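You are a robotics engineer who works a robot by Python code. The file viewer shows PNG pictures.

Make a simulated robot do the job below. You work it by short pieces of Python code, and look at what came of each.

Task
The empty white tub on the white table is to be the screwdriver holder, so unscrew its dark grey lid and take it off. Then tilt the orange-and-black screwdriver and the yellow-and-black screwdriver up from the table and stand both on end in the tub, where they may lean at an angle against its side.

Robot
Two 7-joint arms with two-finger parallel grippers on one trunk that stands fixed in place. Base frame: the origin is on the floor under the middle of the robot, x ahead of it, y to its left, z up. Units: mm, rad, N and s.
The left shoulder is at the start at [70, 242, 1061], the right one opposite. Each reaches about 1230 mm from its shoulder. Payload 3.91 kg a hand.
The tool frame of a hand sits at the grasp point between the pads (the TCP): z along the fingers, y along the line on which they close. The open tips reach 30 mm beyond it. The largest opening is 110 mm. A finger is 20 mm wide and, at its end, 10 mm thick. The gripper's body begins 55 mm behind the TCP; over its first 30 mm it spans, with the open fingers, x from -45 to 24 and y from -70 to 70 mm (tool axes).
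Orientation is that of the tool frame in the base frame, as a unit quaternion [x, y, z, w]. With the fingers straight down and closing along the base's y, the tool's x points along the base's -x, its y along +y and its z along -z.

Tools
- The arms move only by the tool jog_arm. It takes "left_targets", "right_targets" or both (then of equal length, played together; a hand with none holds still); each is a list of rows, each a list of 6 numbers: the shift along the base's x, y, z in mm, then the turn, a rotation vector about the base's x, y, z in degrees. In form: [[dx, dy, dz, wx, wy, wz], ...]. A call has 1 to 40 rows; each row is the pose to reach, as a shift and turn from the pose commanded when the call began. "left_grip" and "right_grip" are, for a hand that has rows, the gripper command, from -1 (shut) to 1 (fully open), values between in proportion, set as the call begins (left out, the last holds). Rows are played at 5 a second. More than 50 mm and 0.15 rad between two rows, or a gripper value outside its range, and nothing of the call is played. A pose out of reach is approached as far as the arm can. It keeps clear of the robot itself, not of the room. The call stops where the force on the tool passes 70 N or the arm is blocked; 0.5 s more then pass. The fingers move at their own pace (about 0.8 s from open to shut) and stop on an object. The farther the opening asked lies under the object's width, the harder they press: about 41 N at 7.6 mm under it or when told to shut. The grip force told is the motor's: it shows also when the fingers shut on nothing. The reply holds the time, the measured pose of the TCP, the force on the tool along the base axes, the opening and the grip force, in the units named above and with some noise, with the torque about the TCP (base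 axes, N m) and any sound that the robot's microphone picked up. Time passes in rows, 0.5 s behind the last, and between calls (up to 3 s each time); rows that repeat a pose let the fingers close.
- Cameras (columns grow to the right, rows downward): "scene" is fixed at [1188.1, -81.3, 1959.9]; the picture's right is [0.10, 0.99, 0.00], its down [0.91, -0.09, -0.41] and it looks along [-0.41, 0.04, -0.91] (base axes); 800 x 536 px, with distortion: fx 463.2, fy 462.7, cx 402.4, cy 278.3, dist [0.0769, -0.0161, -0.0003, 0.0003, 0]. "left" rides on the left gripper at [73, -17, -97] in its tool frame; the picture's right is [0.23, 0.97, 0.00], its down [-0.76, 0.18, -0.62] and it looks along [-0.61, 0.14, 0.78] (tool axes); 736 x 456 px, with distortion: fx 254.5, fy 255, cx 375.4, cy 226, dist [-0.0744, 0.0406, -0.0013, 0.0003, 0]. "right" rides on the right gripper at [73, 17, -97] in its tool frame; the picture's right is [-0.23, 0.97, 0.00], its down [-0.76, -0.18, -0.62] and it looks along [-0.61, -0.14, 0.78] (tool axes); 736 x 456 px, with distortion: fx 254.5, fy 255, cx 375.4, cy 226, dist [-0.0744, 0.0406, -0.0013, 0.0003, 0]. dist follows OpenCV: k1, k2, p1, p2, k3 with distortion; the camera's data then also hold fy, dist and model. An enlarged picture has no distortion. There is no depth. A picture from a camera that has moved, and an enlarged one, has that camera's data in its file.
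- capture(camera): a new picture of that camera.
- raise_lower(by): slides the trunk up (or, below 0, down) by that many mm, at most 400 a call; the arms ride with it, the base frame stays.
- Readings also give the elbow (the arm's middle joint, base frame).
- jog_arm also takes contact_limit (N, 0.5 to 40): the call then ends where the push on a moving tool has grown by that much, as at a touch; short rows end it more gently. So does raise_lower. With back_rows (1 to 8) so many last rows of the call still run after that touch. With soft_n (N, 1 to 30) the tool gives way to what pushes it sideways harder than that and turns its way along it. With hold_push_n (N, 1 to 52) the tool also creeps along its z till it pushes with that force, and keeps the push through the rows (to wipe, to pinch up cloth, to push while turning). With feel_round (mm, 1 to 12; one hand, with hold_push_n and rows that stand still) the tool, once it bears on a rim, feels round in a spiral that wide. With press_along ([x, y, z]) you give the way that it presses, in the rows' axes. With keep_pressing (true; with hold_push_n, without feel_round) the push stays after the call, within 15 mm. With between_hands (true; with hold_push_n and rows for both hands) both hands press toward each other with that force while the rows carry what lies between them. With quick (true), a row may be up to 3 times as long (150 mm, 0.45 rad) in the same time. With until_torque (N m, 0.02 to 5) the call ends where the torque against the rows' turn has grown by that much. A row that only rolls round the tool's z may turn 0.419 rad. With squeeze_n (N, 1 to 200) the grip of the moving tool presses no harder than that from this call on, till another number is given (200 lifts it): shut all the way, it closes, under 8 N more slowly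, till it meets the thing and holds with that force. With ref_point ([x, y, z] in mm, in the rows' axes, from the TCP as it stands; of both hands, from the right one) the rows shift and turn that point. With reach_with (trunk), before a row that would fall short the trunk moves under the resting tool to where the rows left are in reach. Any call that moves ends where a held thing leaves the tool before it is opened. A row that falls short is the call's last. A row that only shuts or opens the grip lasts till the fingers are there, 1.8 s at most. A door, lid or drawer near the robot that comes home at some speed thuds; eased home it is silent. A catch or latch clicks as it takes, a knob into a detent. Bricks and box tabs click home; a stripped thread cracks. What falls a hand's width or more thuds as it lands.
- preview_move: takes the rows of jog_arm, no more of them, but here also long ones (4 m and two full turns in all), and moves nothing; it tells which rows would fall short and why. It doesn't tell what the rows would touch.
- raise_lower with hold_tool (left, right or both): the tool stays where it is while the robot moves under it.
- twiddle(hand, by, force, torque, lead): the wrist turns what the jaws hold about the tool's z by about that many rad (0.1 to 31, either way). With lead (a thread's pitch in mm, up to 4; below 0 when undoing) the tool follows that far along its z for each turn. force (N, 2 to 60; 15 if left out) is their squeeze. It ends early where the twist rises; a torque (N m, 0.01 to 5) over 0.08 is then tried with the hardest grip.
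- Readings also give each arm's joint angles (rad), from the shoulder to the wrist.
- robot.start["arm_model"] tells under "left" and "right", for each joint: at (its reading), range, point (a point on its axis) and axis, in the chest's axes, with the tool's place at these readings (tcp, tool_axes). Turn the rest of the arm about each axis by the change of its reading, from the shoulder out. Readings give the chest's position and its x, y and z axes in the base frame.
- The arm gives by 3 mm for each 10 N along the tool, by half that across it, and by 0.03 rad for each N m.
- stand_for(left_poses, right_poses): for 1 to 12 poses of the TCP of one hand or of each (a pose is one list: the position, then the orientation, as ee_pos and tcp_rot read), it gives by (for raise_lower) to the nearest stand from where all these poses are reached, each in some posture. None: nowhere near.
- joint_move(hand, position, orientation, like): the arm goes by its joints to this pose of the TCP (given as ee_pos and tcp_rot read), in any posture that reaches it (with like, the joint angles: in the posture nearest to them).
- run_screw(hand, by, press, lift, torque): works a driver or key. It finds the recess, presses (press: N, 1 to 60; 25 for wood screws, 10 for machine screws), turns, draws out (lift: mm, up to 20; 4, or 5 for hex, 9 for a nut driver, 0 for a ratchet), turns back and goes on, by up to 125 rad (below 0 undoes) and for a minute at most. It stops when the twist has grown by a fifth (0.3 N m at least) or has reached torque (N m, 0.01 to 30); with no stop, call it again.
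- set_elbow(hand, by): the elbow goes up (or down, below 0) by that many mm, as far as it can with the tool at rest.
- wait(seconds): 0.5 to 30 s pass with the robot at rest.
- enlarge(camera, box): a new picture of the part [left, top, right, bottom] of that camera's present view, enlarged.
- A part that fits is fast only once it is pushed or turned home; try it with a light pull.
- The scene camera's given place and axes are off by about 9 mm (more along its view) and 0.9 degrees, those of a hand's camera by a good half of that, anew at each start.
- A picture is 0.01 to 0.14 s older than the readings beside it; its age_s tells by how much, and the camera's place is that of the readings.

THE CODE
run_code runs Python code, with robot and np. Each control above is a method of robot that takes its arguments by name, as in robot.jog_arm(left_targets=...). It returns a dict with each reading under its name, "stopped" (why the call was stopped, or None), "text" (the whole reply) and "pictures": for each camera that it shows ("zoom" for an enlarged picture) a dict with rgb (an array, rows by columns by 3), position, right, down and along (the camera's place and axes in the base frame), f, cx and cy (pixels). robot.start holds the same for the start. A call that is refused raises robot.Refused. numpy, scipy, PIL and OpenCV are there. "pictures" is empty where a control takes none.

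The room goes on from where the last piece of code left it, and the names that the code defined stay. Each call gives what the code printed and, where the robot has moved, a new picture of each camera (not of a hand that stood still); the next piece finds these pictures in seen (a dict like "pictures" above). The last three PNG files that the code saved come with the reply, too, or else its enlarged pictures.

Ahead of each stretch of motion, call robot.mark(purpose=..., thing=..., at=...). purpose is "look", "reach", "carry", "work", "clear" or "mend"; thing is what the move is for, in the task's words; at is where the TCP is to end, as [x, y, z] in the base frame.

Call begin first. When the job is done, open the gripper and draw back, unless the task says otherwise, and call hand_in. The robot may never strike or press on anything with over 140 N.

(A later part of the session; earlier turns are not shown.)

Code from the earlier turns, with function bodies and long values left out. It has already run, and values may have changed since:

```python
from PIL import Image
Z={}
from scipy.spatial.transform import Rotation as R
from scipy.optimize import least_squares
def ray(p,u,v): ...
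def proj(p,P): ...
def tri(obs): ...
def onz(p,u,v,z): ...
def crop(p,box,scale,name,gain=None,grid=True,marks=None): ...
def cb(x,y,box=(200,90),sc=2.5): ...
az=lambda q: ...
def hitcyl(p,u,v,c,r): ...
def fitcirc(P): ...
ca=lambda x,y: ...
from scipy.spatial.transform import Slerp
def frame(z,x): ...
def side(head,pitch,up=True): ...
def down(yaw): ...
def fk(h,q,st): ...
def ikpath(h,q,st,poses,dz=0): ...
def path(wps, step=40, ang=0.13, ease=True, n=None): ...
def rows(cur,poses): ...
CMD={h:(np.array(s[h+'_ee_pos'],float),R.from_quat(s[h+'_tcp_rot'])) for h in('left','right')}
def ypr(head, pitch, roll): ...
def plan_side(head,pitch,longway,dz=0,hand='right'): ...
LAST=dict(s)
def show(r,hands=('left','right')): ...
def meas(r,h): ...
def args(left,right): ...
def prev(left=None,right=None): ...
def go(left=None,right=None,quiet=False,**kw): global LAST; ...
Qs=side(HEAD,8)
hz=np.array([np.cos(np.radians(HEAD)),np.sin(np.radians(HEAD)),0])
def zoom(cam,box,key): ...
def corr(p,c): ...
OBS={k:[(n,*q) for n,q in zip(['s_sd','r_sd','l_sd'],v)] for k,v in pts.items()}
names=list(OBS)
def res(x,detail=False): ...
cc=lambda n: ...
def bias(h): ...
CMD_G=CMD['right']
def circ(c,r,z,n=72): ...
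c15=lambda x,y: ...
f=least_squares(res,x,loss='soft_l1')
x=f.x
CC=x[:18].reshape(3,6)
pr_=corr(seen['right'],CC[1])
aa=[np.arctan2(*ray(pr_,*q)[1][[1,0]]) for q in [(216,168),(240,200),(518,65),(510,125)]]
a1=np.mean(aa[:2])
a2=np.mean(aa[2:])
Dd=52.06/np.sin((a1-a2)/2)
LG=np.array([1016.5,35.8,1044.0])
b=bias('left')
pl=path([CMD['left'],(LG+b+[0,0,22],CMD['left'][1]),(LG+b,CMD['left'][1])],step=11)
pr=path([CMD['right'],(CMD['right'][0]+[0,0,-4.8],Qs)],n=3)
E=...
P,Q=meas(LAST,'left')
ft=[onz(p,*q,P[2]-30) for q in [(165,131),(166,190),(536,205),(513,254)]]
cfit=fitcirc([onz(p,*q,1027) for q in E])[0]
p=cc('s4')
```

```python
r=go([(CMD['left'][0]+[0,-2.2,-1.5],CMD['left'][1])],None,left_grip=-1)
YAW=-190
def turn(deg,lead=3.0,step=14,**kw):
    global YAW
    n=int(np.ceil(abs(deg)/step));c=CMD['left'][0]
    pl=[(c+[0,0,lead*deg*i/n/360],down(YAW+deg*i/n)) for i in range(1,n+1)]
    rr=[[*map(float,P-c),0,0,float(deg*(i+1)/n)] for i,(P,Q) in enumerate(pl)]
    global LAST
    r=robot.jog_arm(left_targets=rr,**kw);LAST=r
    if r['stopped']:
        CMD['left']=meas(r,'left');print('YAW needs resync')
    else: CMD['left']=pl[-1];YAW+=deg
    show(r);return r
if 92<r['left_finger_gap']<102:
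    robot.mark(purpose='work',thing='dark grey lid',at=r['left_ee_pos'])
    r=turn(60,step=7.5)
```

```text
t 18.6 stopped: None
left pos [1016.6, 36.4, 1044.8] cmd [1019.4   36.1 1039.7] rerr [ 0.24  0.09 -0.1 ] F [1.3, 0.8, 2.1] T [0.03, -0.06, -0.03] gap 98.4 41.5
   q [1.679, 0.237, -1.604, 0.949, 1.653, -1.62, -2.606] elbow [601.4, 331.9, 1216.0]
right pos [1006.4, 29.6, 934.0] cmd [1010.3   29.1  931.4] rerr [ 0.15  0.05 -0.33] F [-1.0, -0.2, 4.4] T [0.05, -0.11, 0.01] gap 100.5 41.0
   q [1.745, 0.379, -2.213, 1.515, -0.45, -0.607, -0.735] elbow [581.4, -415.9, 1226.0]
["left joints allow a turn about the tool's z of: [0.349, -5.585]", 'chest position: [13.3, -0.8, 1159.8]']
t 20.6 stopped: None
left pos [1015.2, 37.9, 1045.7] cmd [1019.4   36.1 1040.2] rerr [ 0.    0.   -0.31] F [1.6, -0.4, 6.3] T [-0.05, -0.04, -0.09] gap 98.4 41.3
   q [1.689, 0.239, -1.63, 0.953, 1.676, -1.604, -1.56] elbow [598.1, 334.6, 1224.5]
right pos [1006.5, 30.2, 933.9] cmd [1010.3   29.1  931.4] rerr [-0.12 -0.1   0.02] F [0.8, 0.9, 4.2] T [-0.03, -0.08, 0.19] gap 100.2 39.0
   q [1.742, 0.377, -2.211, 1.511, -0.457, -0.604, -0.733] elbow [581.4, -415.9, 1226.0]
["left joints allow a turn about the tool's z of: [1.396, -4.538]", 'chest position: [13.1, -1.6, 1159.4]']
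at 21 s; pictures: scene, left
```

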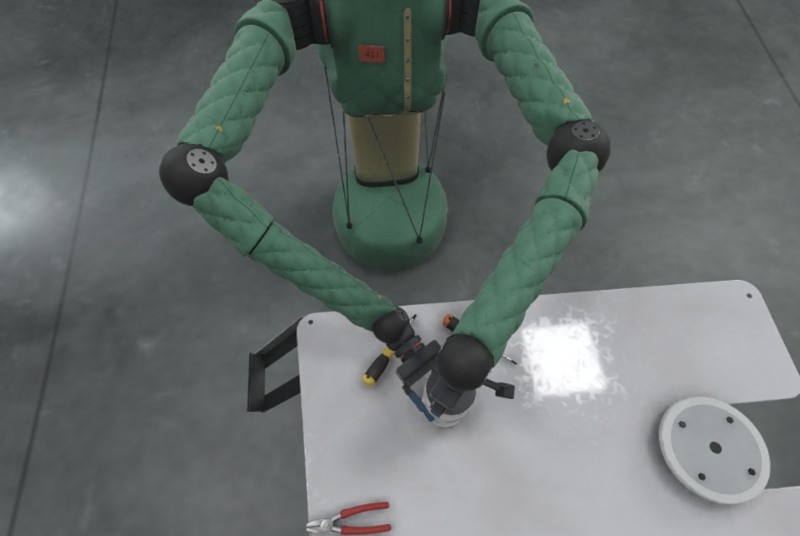

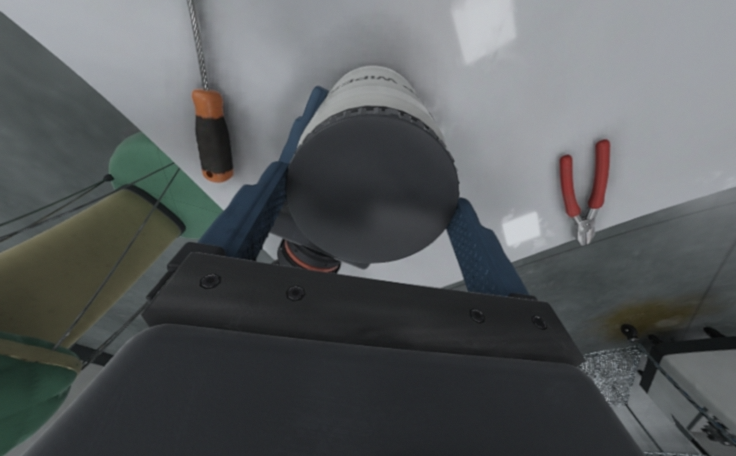

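```python
zoom('left',[130,0,300,200],'l5o');R5=dict(LAST)
r=turn(250,lead=6.0,step=14)
zoom('right',[130,0,530,150],'r6');zoom('scene',[380,340,520,445],'s6')
```

```text
t 24.5 stopped: None
left pos [1017.2, 36.2, 1047.0] cmd [1019.4   36.1 1044.4] rerr [0.21 0.14 0.1 ] F [-2.8, 0.1, 1.5] T [0.0, -0.05, -0.03] gap 98.4 41.0
   q [1.752, 0.229, -1.763, 0.946, 1.792, -1.548, 2.794] elbow [596.7, 328.6, 1250.2]
right pos [1006.8, 30.0, 934.0] cmd [1010.3   29.1  931.4] rerr [-0.07  0.25 -0.15] F [2.6, 0.2, 4.5] T [-0.05, 0.1, 0.03] gap 100.2 39.4
   q [1.745, 0.377, -2.213, 1.511, -0.45, -0.604, -0.735] elbow [582.4, -414.9, 1227.8]
["left joints allow a turn about the tool's z of: [5.76, -0.175]", 'chest position: [13.5, -1.4, 1159.0]']
at 25 s; pictures: scene, left, 075_zoom.png, 077_zoom.png, 078_zoom.png
```

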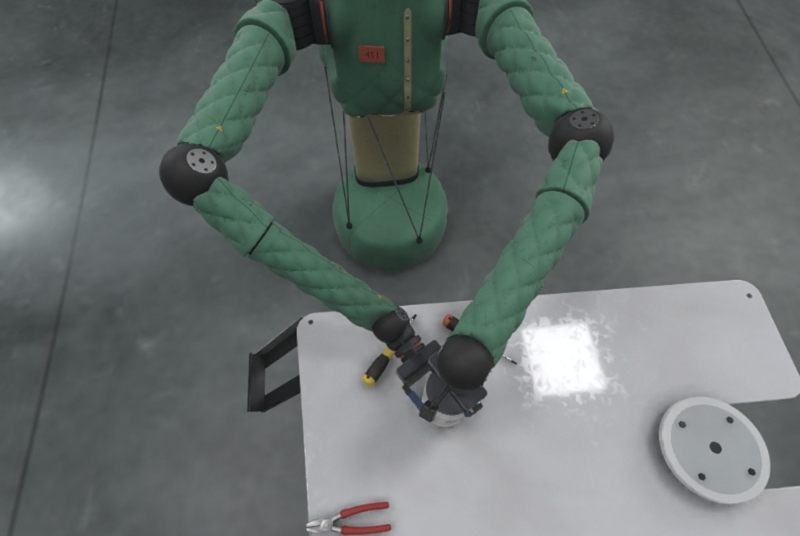

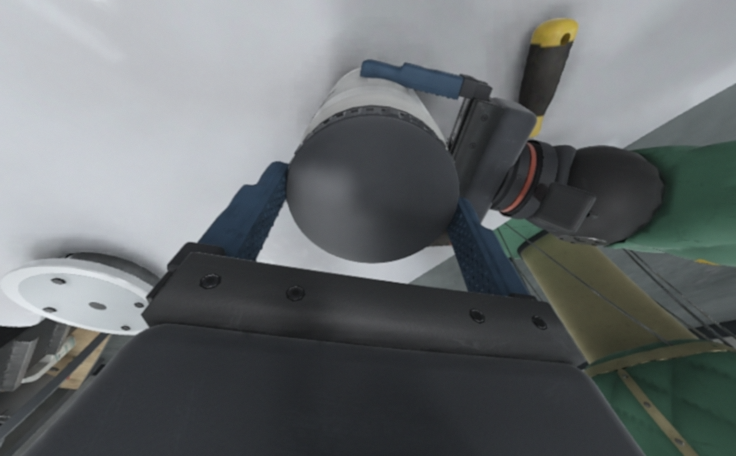

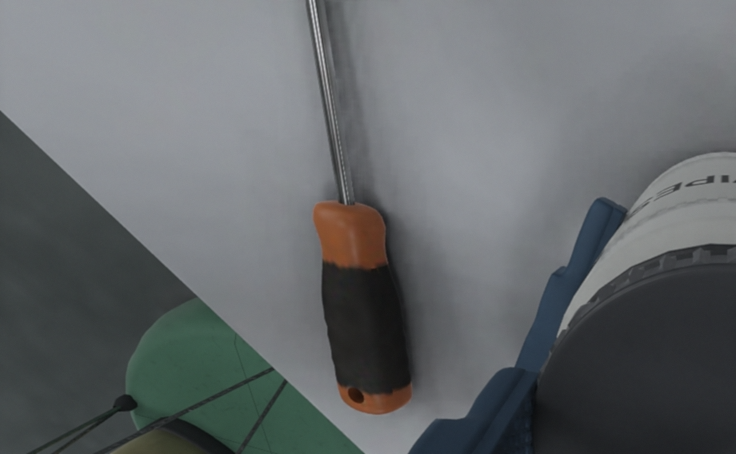

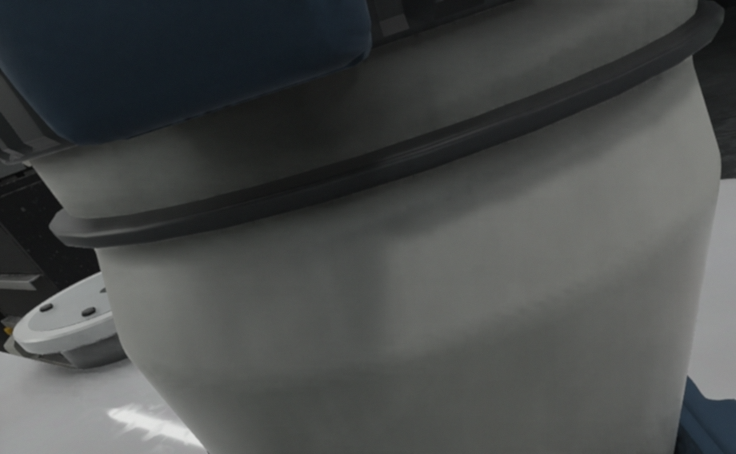

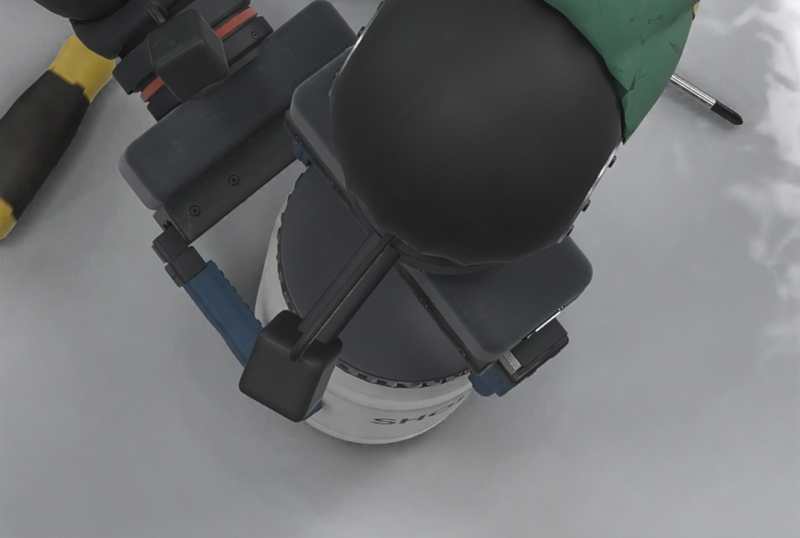

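```python
zoom('left',[470,0,640,150],'l6y');R6=dict(LAST);C6=CMD['left']
c=CMD['left']
robot.mark(purpose='work',thing='dark grey lid',at=(meas(LAST,'left')[0]+[0,0,24]).tolist())
r=go([(c[0]+[0,0,d],c[1]) for d in (1.5,3,4.5,6,8,10,14,19,24)],None,contact_limit=6)
```

```text
t 26.7 stopped: None
left pos [1016.3, 36.8, 1072.4] cmd [1019.4   36.1 1068.4] rerr [ 0.11  0.2  -0.16] F [0.1, -0.2, -0.7] T [-0.02, 0.02, 0.01] gap 98.4 40.5
   q [1.77, 0.229, -1.747, 0.942, 1.796, -1.576, 2.791] elbow [596.1, 328.0, 1258.8]
right pos [1006.6, 30.0, 933.9] cmd [1010.3   29.1  931.4] rerr [-0.13  0.14 -0.24] F [0.5, 1.2, 5.0] T [-0.03, -0.08, 0.01] gap 100.2 39.9
   q [1.745, 0.377, -2.213, 1.515, -0.45, -0.607, -0.737] elbow [582.4, -414.9, 1227.8]
["left joints allow a turn about the tool's z of: [5.76, -0.175]", 'chest position: [13.6, -0.2, 1159.1]']
at 27 s; pictures: scene, left, 080_zoom.png
```

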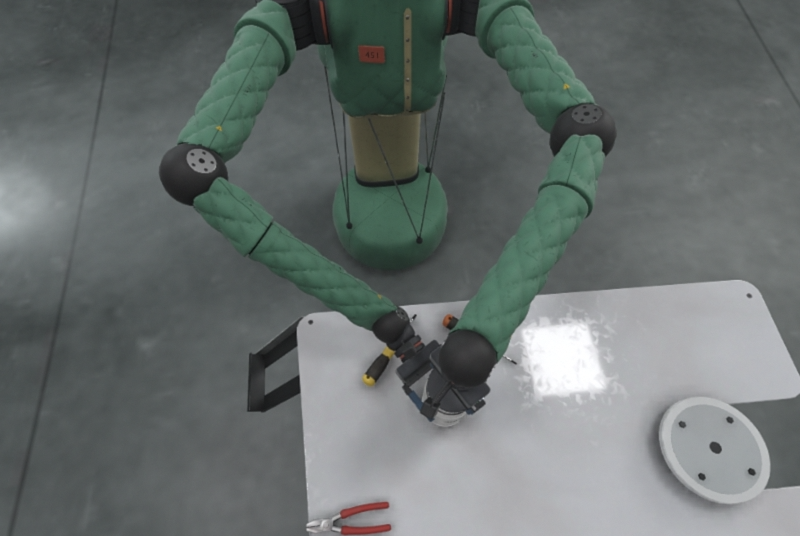

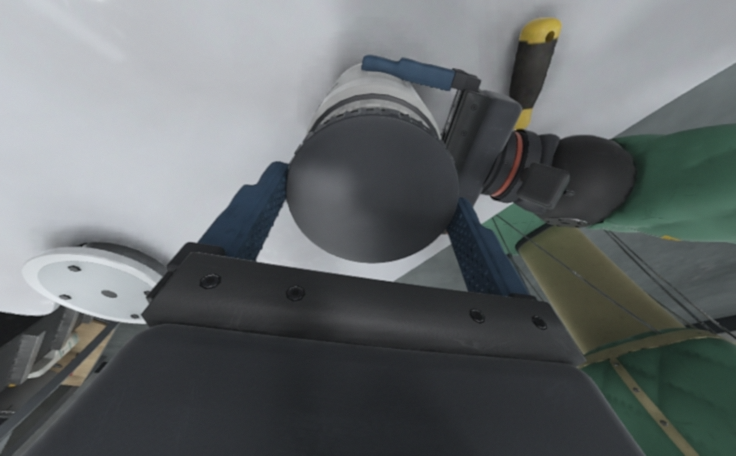

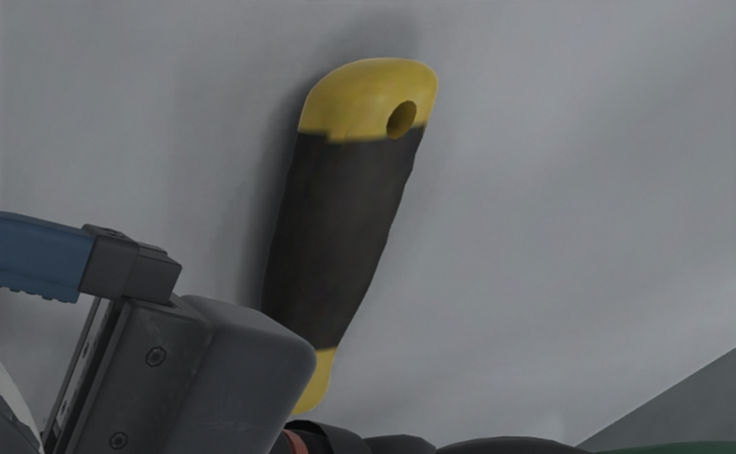

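```python
LP=np.array([965,360,882.])
robot.mark(purpose='carry',thing='dark grey lid',at=LP.tolist())
c=CMD['left'][0]
pl=path([CMD['left'],(c+[-8,50,14],down(112)),(np.array([992,200,1055.]),down(90)),(LP+[3,-22,75],down(70)),(LP+[0,0,12],down(66))],step=30)
c=CMD['right'][0];e=CMD_G[0]+[0,0,-1.2];D=e-c
pr=[CMD['right']]*5+path([CMD['right'],(c+D*.06+[0,0,11],Qs),(c+D*.5+[0,0,13],Qs),(c+D*.96+[0,0,9],Qs),(e,Qs)],step=13)
t=prev(pl,pr);print(len(pl),len(pr),t)
if t.startswith('every'):
    r=go(pl,pr)
    if not r['stopped']:
        c=CMD['left']
        r=go([(c[0]-[0,0,d],c[1]) for d in (3,6,8,10,11.5,13,14.5,16,17.5,19,20.5,22,23.5)],None,contact_limit=3)
zoom('scene',[395,385,515,495],'s7')
```

```text
14 15 every row is in reach
t 30.8 stopped: None
left pos [963.7, 361.2, 895.2] cmd [965. 360. 894.] rerr [-0.1  -0.06 -0.08] F [0.2, 0.2, -0.8] T [0.01, -0.03, 0.03] gap 98.4 40.9
   q [1.623, 0.716, -1.789, 1.241, 1.663, -1.4, 1.665] elbow [504.1, 568.9, 1176.0]
right pos [1112.5, 23.0, 933.4] cmd [1115.3   21.1  933. ] rerr [-0.05  0.16 -0.32] F [0.0, 0.6, 1.8] T [0.06, -0.07, 0.0] gap 100.2 39.2
   q [1.637, 0.311, -2.1, 1.182, -0.62, -0.382, -0.614] elbow [593.7, -378.6, 1176.7]
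["left joints allow a turn about the tool's z of: [4.538, -1.396]", "right joints allow a turn about the tool's z of: [6.283, -2.793]", 'chest position: [14.3, 2.2, 1159.8]']
t 33.4 stopped: stopped in row 11 (left hand): the force on the tool changed by as much as was asked; the commanded pose now lies on the row's line, as far along as the tool got
left pos [963.4, 359.7, 880.7] cmd [963.4 359.7 880.7] rerr [0. 0. 0.] F [0.9, -1.3, -0.7] T [0.01, 0.04, 0.03] gap 98.4 41.1
   q [1.604, 0.71, -1.792, 1.234, 1.656, -1.381, 1.665] elbow [503.6, 567.6, 1169.3]
right pos [1112.3, 22.9, 933.3] cmd [1115.3   21.1  933. ] rerr [-0.21  0.12 -0.31] F [1.2, 0.3, 0.9] T [-0.01, -0.11, 0.02] gap 100.2 39.1
   q [1.632, 0.311, -2.098, 1.178, -0.628, -0.384, -0.614] elbow [593.7, -378.6, 1176.7]
["left joints allow a turn about the tool's z of: [4.538, -1.396]", 'chest position: [14.0, 2.8, 1162.4]', "stopped in row 11 (left hand): the force on the tool changed by as much as was asked; the commanded pose now lies on the row's line, as far along as the tool got"]
at 33 s; pictures: scene, right, left, 086_zoom.png
```

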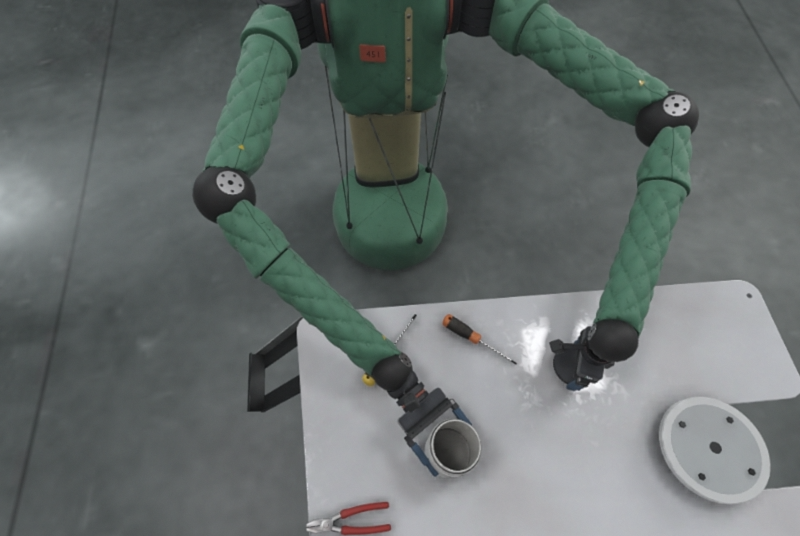

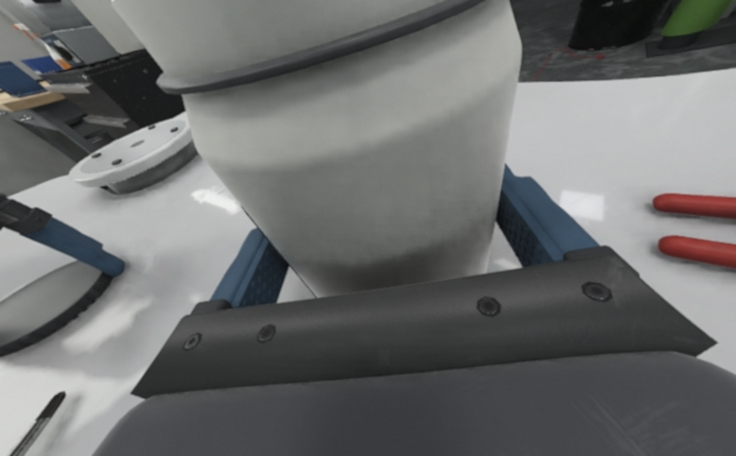

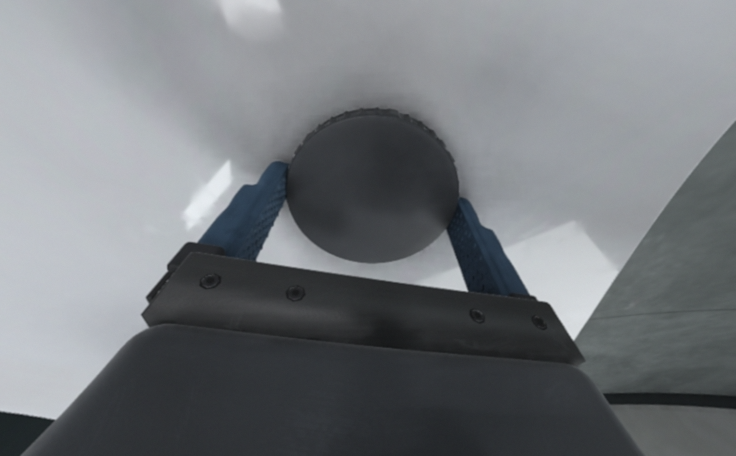

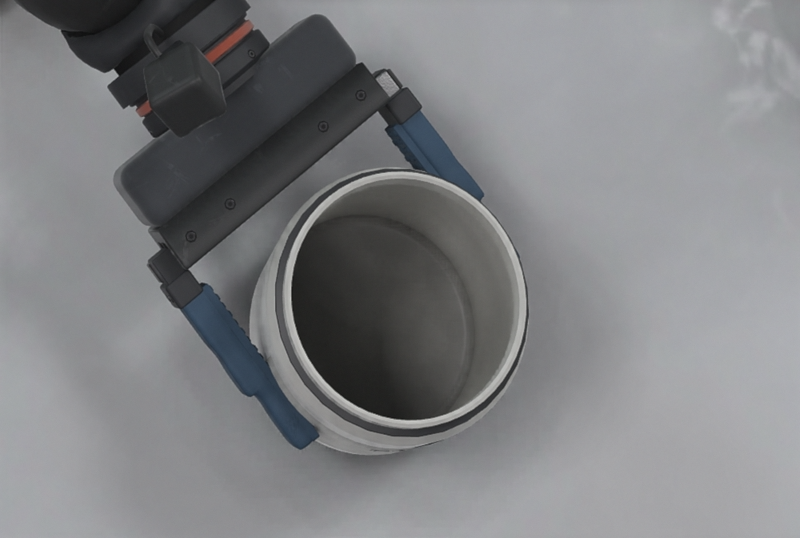

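```python
OBS['ohole'].append(('l5o',356,395));OBS['yhole'].append(('l6y',402,119))
f=least_squares(res,x,loss='soft_l1');x=f.x;CC=x[:18].reshape(3,6)
print(CC);print('cx cy r zt zl rl zb hg hw',x[18:27]);print(dict(zip(names,x[27:].reshape(-1,3))));print(res(x,True)['pts'].round(1))
p=cc('s7')
print('inner',fitcirc([onz(p,*q,1024) for q in [(400,178),(292,295),(410,420),(519,305),(325,212),(485,385),(328,385),(483,215)]]))
print('outer',fitcirc([onz(p,*q,1024) for q in [(400,171),(285,295),(410,428),(526,305)]]))
print('floor',fitcirc([onz(p,*q,854) for q in [(330,218),(360,215),(420,235),(460,280),(472,325),(460,378),(425,417)]]))
p=cc('s_sd')
SD={}
for nm,tip,end,neck,ws in (('o',(706,324),(417,140),(561,232),[((456,134),(427,180)),((492,156),(462,202)),((535,192),(515,227)),((565,210),(543,247))]),('y',(305,127),(103,410),(207,262),[((99,366),(142,400)),((128,325),(174,361)),((168,282),(200,308)),((187,256),(219,281))])):
    a=onz(p,*end,868);b=onz(p,*tip,856);n=onz(p,*neck,862)
    SD[nm]=(a,b);print(nm,a,b,'len',np.linalg.norm(a-b),'handle',np.linalg.norm(a-n),'head',np.degrees(np.arctan2(*(b-a)[[1,0]])))
    for u,v in ws:
        A=onz(p,*u,866);B=onz(p,*v,866);print('  w',np.linalg.norm(A-B).round(1),'at',np.linalg.norm((A+B)/2-a).round(1),(A+B)/2)
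crop(Z['s_sd'],[390,110,720,340],3,'a.png');crop(Z['s_sd'],[60,110,330,430],3,'b.png')
```

```text
[[ -1.826  -0.631  -6.28    0.216   0.32    0.401]
 [ -1.275  -3.364   2.403  -0.617  -0.386  -0.258]
 [  2.921   1.875 -10.688   0.299   0.068   0.408]]
cx cy r zt zl rl zb hg hw [1124.434   26.544   52.197  851.484 1027.068   48.968 1015.525   56.148    9.579]
{'ytip': array([792.003,  -1.772, 856.696]), 'yhole': array([ 941.728, -133.443,  884.239]), 'yneck': array([874.755, -71.838, 863.366]), 'otip': array([943.181, 223.518, 855.649]), 'ohole': array([820.674,  78.195, 882.766]), 'oneck': array([879.629, 146.705, 866.347])}
[-0.1  0.   0.  -0.4 -0.1  0.3  0.5 -1.1 -0.2  0.7  0.2 -0.3 -0.1  0.  -0.1 -0.5  0.2  0.2  0.1  0.1  0.1 -0.5  0.   0.6 -0.4 -0.5  1.1  0.2 -0.3 -0.2 -0.5
  0.2  0.3  0.2 -0.1 -0.  -0.5 -1.8 -0.1 -0.2  0.1  0.3 -0.8 -0.4 -0.1 -0.8 -0.3 -0.5  1.1 -0.6 -0.4 -1.6 -0.2  0.4  0.6  0.7]
inner (array([1122.285,   29.244,   43.714]), np.float64(0.7924530132878118))
outer (array([1122.352,   29.399,   46.59 ]), np.float64(0.2026482726157539))
floor (array([1119.216,   30.37 ,   47.098]), np.float64(0.9418759641097267))
o [812.37   65.985 868.   ] [944.052 223.912 856.   ] len 205.97365928818735 handle 104.33494308116285 head 50.178155679306904
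  w 35.9 at 18.4 [824.373  79.822 866.   ]
  w 36.0 at 44.1 [841.006  99.478 866.   ]
  w 26.3 at 78.7 [863.734 125.624 866.   ]
  w 27.9 at 99.6 [877.648 141.201 866.   ]
y [ 957.799 -141.842  868.   ] [791.807  -1.521 856.   ] len 217.68610882479211 handle 109.15312817889081 head 139.79043118799558
  w 32.9 at 19.1 [ 942.647 -130.469  866.   ]
  w 35.3 at 48.5 [ 920.858 -110.435  866.   ]
  w 25.2 at 83.5 [893.976 -88.034 866.   ]
  w 25.0 at 103.4 [878.923 -74.999 866.   ]
at 33 s; pictures: a.png, b.png
```

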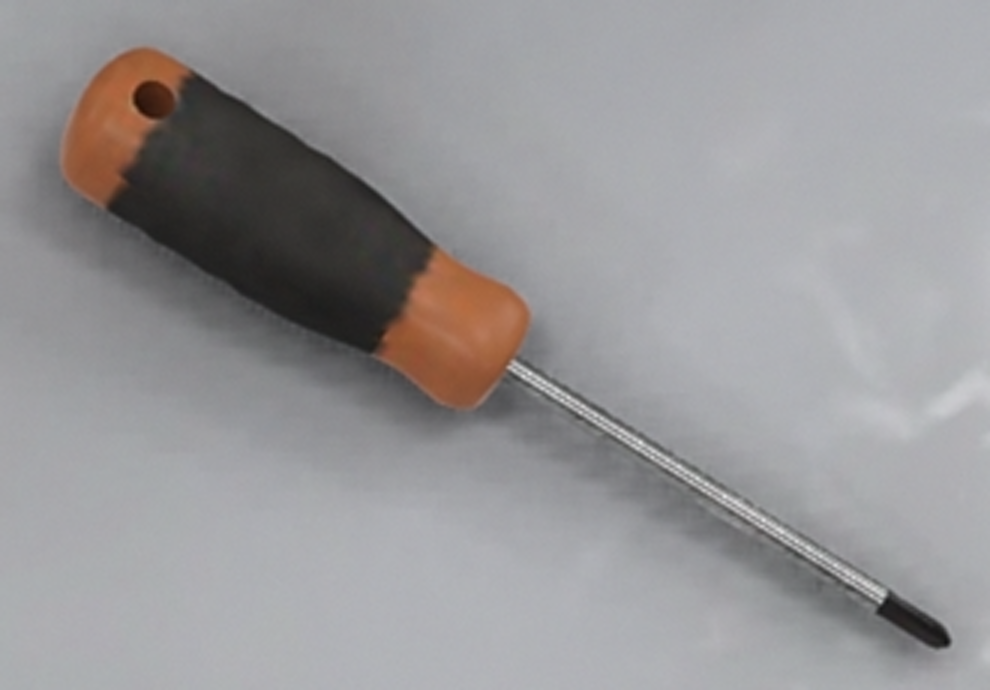

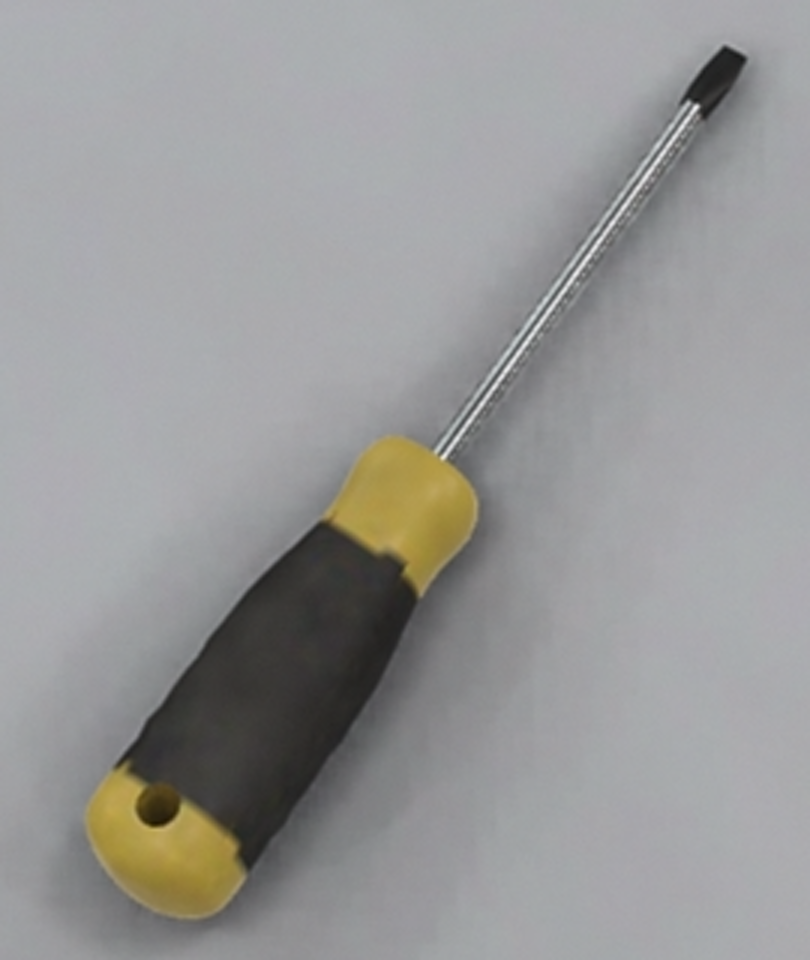

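```python
TC=np.array([1122.8,29.3]);ZF=853.5;ZR=1024.
def unit(v): v=np.array(v,float);return v/np.linalg.norm(v)
def hv(a): return np.array([np.cos(np.radians(a)),np.sin(np.radians(a)),0])
def pickpose(nm,al,frm=19,c=22,zc=868.5):
    a,b=SD[nm];hd=np.degrees(np.arctan2(*(b-a)[[1,0]]))
    Q=side(hd,90-al,up=False);C=a+hv(hd)*frm;C[2]=zc
    P=C-Q.apply([0,0,c])
    return P,Q,Q.inv().apply(b-P),Q.inv().apply(a+[0,0,1.5]-P)
def standpose(tipT,endT,tip,up,H):
    # tool pose with the tip at tip, the axis along up, fingers heading H
    A=frame(endT-tipT,[0,0,1]);B=frame(up,hv(H));Q=B*A.inv()
    return np.array(tip,float)-Q.apply(tipT),Q
def leanv(tip,ld,rr=24): return unit(np.r_[TC,ZR]+hv(ld)*rr-tip)
for al,H in ((45,-75),(40,-75),(45,-60)):
    P,Q,tT,eT=pickpose('o',al)
    tip=np.r_[TC,ZF]-hv(90)*14;up=leanv(tip,90)
    F=standpose(tT,eT,tip,up,H);U=standpose(tT,eT,np.r_[TC,ZR+35]+hv(90)*15,[0,0,1],H)
    w=[(CMD['left'][0]+[0,0,70],CMD['left'][1]),(P+[0,0,70],Q),(P,Q),(P+[0,0,70],Q),U,F]
    pp=[CMD['left']];idx=[]
    for k in w: pp+=path([pp[-1],k]);idx.append(len(pp)-1)
    print('left',al,H,prev(w,None));print(ikpath('left',LAST['left_joint angles'],LAST,pp)[idx][[2,4,5]])
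for al,H in ((35,25),(25,25),(25,15),(35,10),(15,25)):
    P,Q,tT,eT=pickpose('y',al)
    tip=np.r_[TC,ZF]-hv(225)*14;up=leanv(tip,225)
    F=standpose(tT,eT,tip,up,H);U=standpose(tT,eT,np.r_[TC,ZR+35]+hv(225)*25,up,H)
    w=[(CMD['right'][0]-hz*90,Qs),(P+[0,0,70],Q),(P,Q),(P+[0,0,70],Q),U,F]
    pp=[CMD['right']];idx=[]
    for k in w: pp+=path([pp[-1],k]);idx.append(len(pp)-1)
    print('right',al,H,prev(None,w));print(ikpath('right',LAST['right_joint angles'],LAST,pp)[idx][[2,4,5]])
```

```text
left 45 -75 left hand would fall short: row 5 (row 5: the arm is stretched; short by 7.0 mm and 0.017 rad; another posture of the arm reaches the last pose; with reach_with the robot looks for a place from which the rows are in reach)
[[   1.745    0.344   -2.064    1.749    1.063   -1.646    2.339  590.876  396.122 1233.223    0.   ]
 [   1.783    0.035   -1.299    0.21     1.982   -1.497    2.069  603.208  227.591 1284.466    0.   ]
 [   1.468    0.267   -1.213    0.639    2.061   -1.208    2.085  604.504  353.277 1119.03     0.   ]]
left 40 -75 every row is in reach
[[   1.739    0.371   -2.033    1.744    1.112   -1.602    2.305  587.051  409.724 1230.464    0.   ]
 [   1.746    0.126   -1.28     0.384    2.033   -1.416    2.128  606.478  277.4   1265.467    0.   ]
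 [   1.441    0.286   -1.187    0.667    2.119   -1.164    2.053  600.976  363.777 1105.838    0.   ]]
left 45 -60 every row is in reach
[[   1.745    0.344   -2.064    1.749    1.063   -1.646    2.339  590.876  396.122 1233.223    0.   ]
 [   1.741    0.22    -1.315    0.642    1.847   -1.283    2.52   601.91   327.631 1260.466    0.   ]
 [   1.448    0.354   -1.241    0.857    1.91    -1.008    2.469  592.086  398.723 1108.492    0.   ]]
right 35 25 every row is in reach
[[   1.872   -0.125   -3.333    0.899    0.603    1.513    0.505  599.812 -180.366 1285.994    0.   ]
 [   2.376    0.113   -2.713    1.34     0.514    0.053   -0.859  474.458 -285.653 1527.128    0.   ]
 [   2.043    0.195   -2.495    1.298    0.354   -0.17    -0.973  566.003 -323.11  1378.173    0.   ]]
right 25 25 every row is in reach
[[   1.932   -0.222   -3.445    1.022    0.668    1.356    0.447  584.219 -132.492 1315.295    0.   ]
 [   2.254    0.302   -2.427    1.408    0.428   -0.202   -1.056  500.288 -378.114 1470.25     0.   ]
 [   1.879    0.342   -2.205    1.341    0.13    -0.354   -1.06   577.553 -393.496 1298.039    0.   ]]
right 25 15 every row is in reach
[[   1.932   -0.222   -3.445    1.022    0.668    1.356    0.447  584.219 -132.492 1315.295    0.   ]
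 [   2.355    0.144   -2.628    1.424    0.461   -0.286   -0.763  480.165 -299.768 1518.706    0.   ]
 [   2.027    0.176   -2.487    1.358    0.205   -0.479   -0.722  570.641 -313.091 1371.031    0.   ]]
right 35 10 every row is in reach
[[   1.872   -0.125   -3.333    0.899    0.603    1.513    0.505  599.812 -180.366 1285.994    0.   ]
 [   2.451   -0.115   -2.95     1.354    0.56     0.006   -0.457  446.312 -171.005 1552.182    0.   ]
 [   2.163   -0.054   -2.809    1.313    0.442   -0.249   -0.508  543.35  -199.145 1433.421    0.   ]]
right 15 25 every row is in reach
[[   1.97    -0.333   -3.558    1.134    0.754    1.211    0.391  564.565  -77.817 1330.357    0.   ]
 [   2.098    0.424   -2.186    1.452    0.142   -0.383   -1.027  523.61  -435.463 1397.416    0.   ]
 [   1.743    0.403   -2.03     1.358   -0.192   -0.475   -0.954  581.333 -422.09  1232.585    0.   ]]
at 33 s; pictures: scene
```

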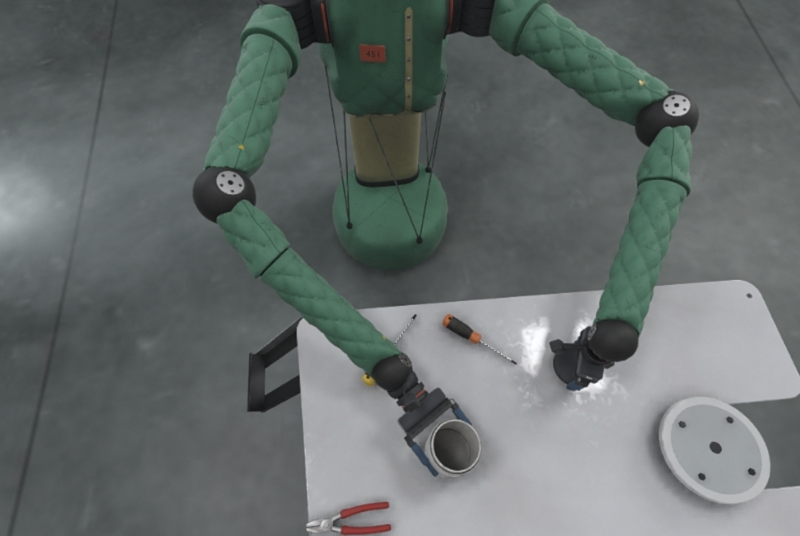

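```python
CMD['left']=(np.array([965,360,879.5]),down(66))
c=CMD['left']
robot.mark(purpose='clear',thing='dark grey lid',at=(c[0]+[0,0,32]).tolist())
r=go([c,c,(c[0]+[0,0,4],c[1]),(c[0]+[0,0,16],c[1]),(c[0]+[0,0,32],c[1])],None,left_grip=1,quiet=True)
PO,QO,tO,eO=pickpose('o',42,frm=20)
robot.mark(purpose='reach',thing='orange-and-black screwdriver',at=PO.tolist())
c=CMD['left'];e=PO+[0,0,42]
pl=path([c,((c[0]+e)/2+[0,0,22],Slerp([0,1],R.concatenate([c[1],QO]))(.5)),(e,QO)],step=35)
t=prev(pl,None);print(len(pl),t,PO)
if t.startswith('every'): r=go(pl,None,left_grip=0.12)
zoom('left',[230,60,520,290],'l8');zoom('scene',[410,275,610,410],'s8')
```

```text
10 every row is in reach [815.751  70.04  884.849]
t 38.1 stopped: None
left pos [814.9, 69.8, 928.9] cmd [815.8  70.  926.8] rerr [-0.18  0.12 -0.02] F [0.5, 0.2, -0.2] T [-0.02, 0.01, -0.03] gap 61.8 0.1
   q [1.785, 0.391, -2.0, 1.789, 1.122, -1.665, 2.295] elbow [574.7, 415.6, 1258.3]
right pos [1112.1, 20.7, 933.9] cmd [1115.3   21.1  933. ] rerr [-0.09  0.07 -0.06] F [0.6, 0.7, 2.0] T [-0.05, -0.15, 0.02] gap 100.2 39.3
   q [1.632, 0.311, -2.098, 1.176, -0.628, -0.382, -0.614] elbow [596.6, -379.0, 1175.1]
["left joints allow a turn about the tool's z of: [5.411, -0.873]", 'chest position: [14.4, 0.0, 1162.0]']
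at 38 s; pictures: scene, left, 100_zoom.png, 101_zoom.png
```

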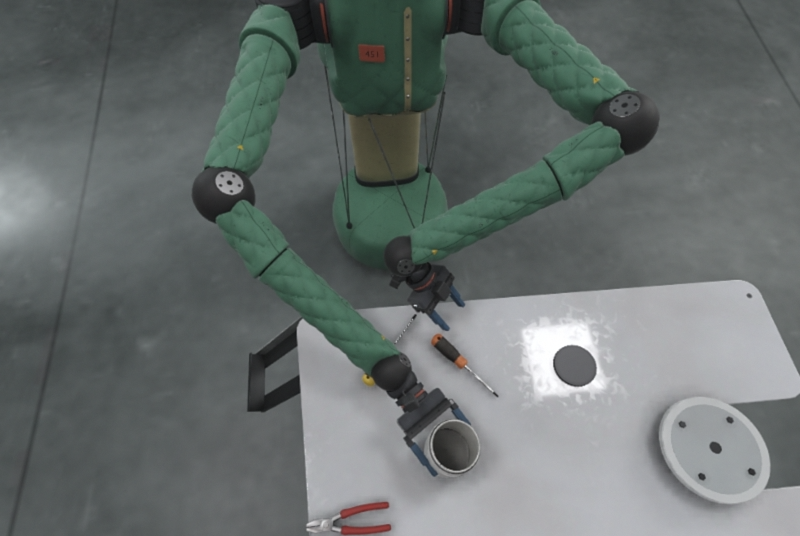

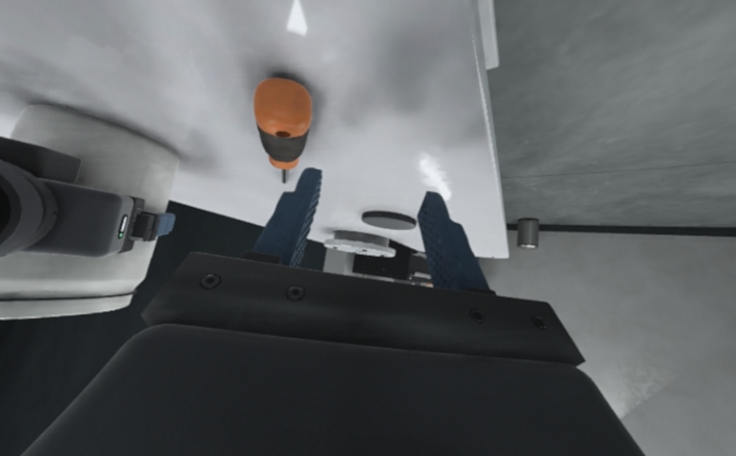

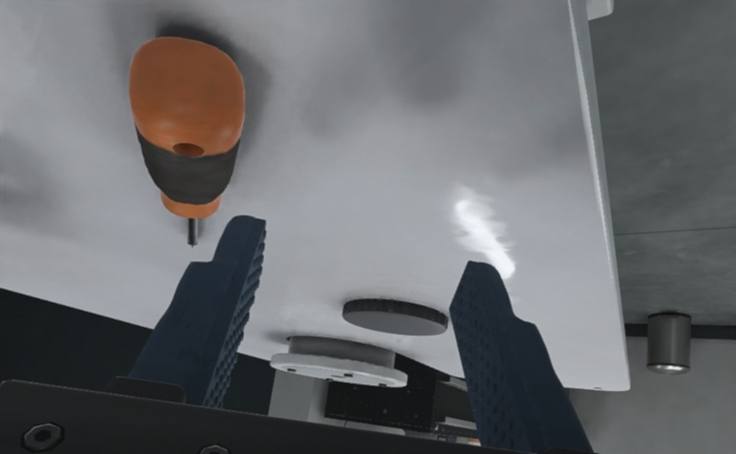

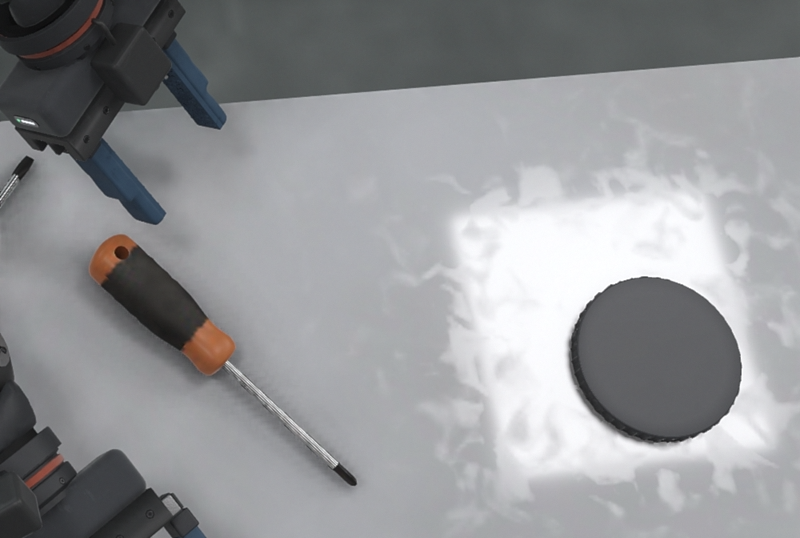

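```python
p=cc('s8');pl8=cc('l8')
print('tip',tri([(p,355,485),(pl8,193,245)]),'hole',tri([(p,122,252),(pl8,188,150)]))
a=onz(p,101,246,868);b=onz(p,355,485,856);n=onz(p,226,364,863)
print(a,b,n,np.linalg.norm(a-b),np.degrees(np.arctan2(*(b-a)[[1,0]])),np.degrees(np.arctan2(*(b-n)[[1,0]])))
for u,v in [((138,246),(102,285)),((177,281),(140,319)),((208,319),(182,350))]:
    A=onz(p,*u,867);B=onz(p,*v,867);print(np.linalg.norm(A-B),(A+B)/2)
print('end',tri([(p,101,246),(pl8,186,88)]))
print('ytip',onz(p,30,158,856),SD['y'][1])
P,Q=meas(LAST,'left');print(proj(p,P+Q.apply([[-9.5,-31.9,30],[-9.5,31.9,30]])))
zoom('scene',[340,290,540,420],'s8b')
crop(Z['s8'],[60,90,380,500],2.4,'a.png',marks=proj(p,np.r_[[a,b],P+Q.apply([[-9.5,-31.9,30],[-9.5,31.9,30]])]))
Image.fromarray(Z['s8b']['rgb']).save('b.png')
```

```text
tip (array([1015.8,  165. ,  856.1]), [1.3, 1.3]) hole (array([867.5,  45.3, 882.5]), [0.8, 0.8])
[858.33  33.93 868.  ] [1016.522  163.829  856.   ] [938.344  99.041 863.   ] 205.04249755147632 39.391101296611204 39.64952654985798
33.74762672254878 [871.593  43.958 867.   ]
33.433463896514866 [895.718  64.149 867.   ]
25.32908865837084 [919.343  82.8   867.   ]
end (array([858.9,  34.4, 871.3]), [0.9, 0.9])
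ytip [792.106  -1.57  856.   ] [791.807  -1.521 856.   ]
[[165.742 214.411]
 [219.913 130.749]]
at 38 s; pictures: a.png, b.png
```

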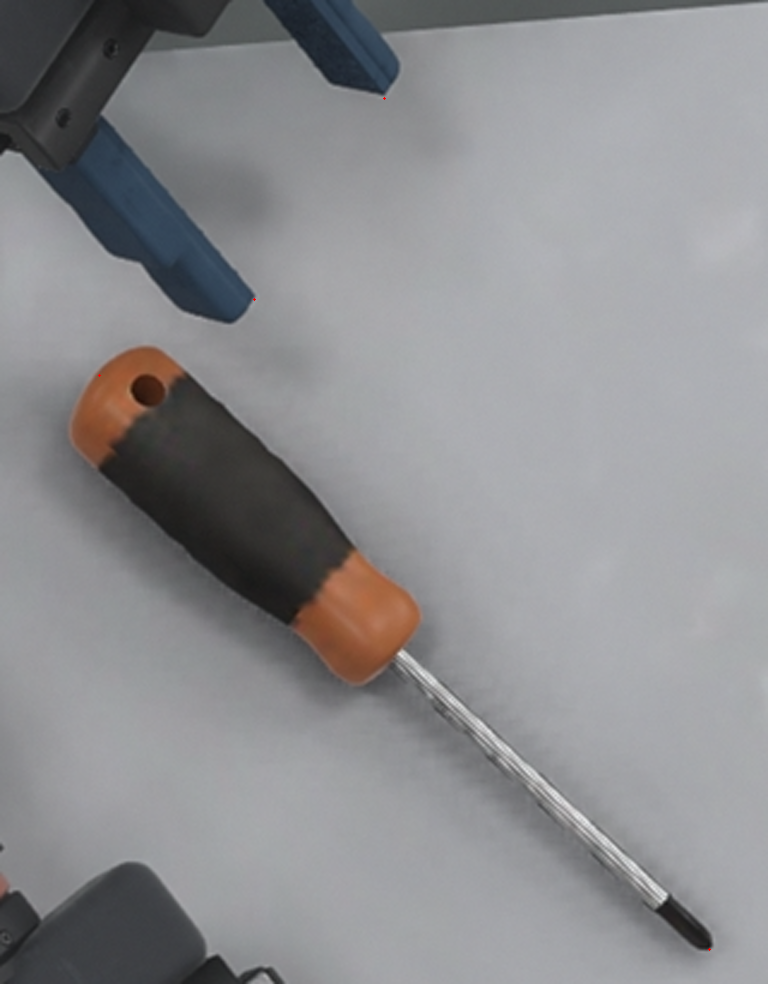

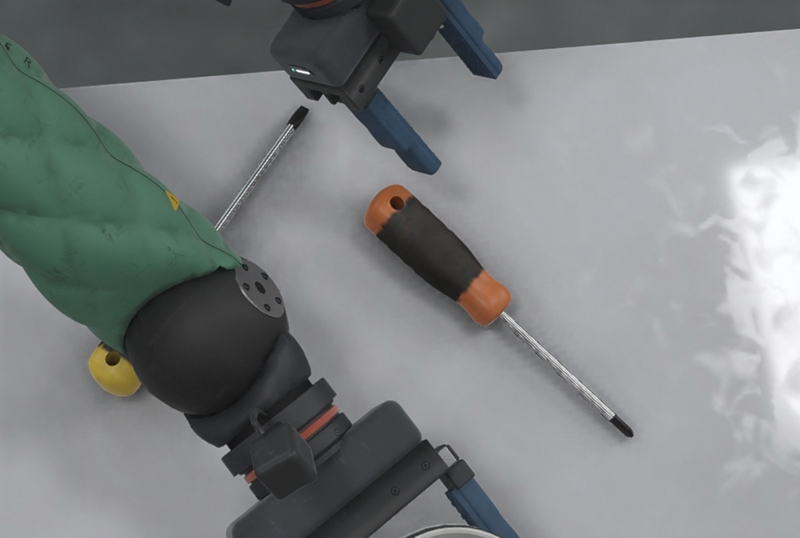

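```python
SD['o']=(np.array([858.7,33.7,868.]),np.array([1016.3,164.1,856.]))
PO,QO,tO,eO=pickpose('o',42,frm=20,zc=867.5)
robot.mark(purpose='reach',thing='orange-and-black screwdriver',at=PO.tolist())
b=bias('left')
pl=path([CMD['left'],(PO+b+[-4,3,40],QO),(PO+b+[0,0,20],QO),(PO+b,QO)],step=16)
t=prev(pl,None);print(len(pl),t,PO)
if t.startswith('every'): r=go(pl,None)
zoom('left',[230,60,520,290],'l9');zoom('scene',[390,290,530,410],'s9')
```

```text
8 every row is in reach [862.767  37.065 883.849]
t 39.9 stopped: None
left pos [861.4, 35.8, 884.5] cmd [863.6  37.3 881.8] rerr [0.2  0.19 0.2 ] F [-0.6, -0.7, -0.5] T [-0.01, 0.02, -0.04] gap 61.8 0.0
   q [1.74, 0.325, -2.035, 1.677, 1.03, -1.513, 2.149] elbow [587.0, 383.7, 1233.8]
right pos [1112.0, 20.5, 933.9] cmd [1115.3   21.1  933. ] rerr [-0.13  0.14 -0.24] F [0.3, -0.3, 1.8] T [0.0, -0.12, 0.01] gap 100.2 39.1
   q [1.632, 0.311, -2.098, 1.18, -0.623, -0.384, -0.616] elbow [596.1, -376.6, 1175.7]
["left joints allow a turn about the tool's z of: [5.236, -2.094]", 'chest position: [14.6, -0.1, 1162.0]']
at 40 s; pictures: scene, left, 106_zoom.png, 107_zoom.png
```

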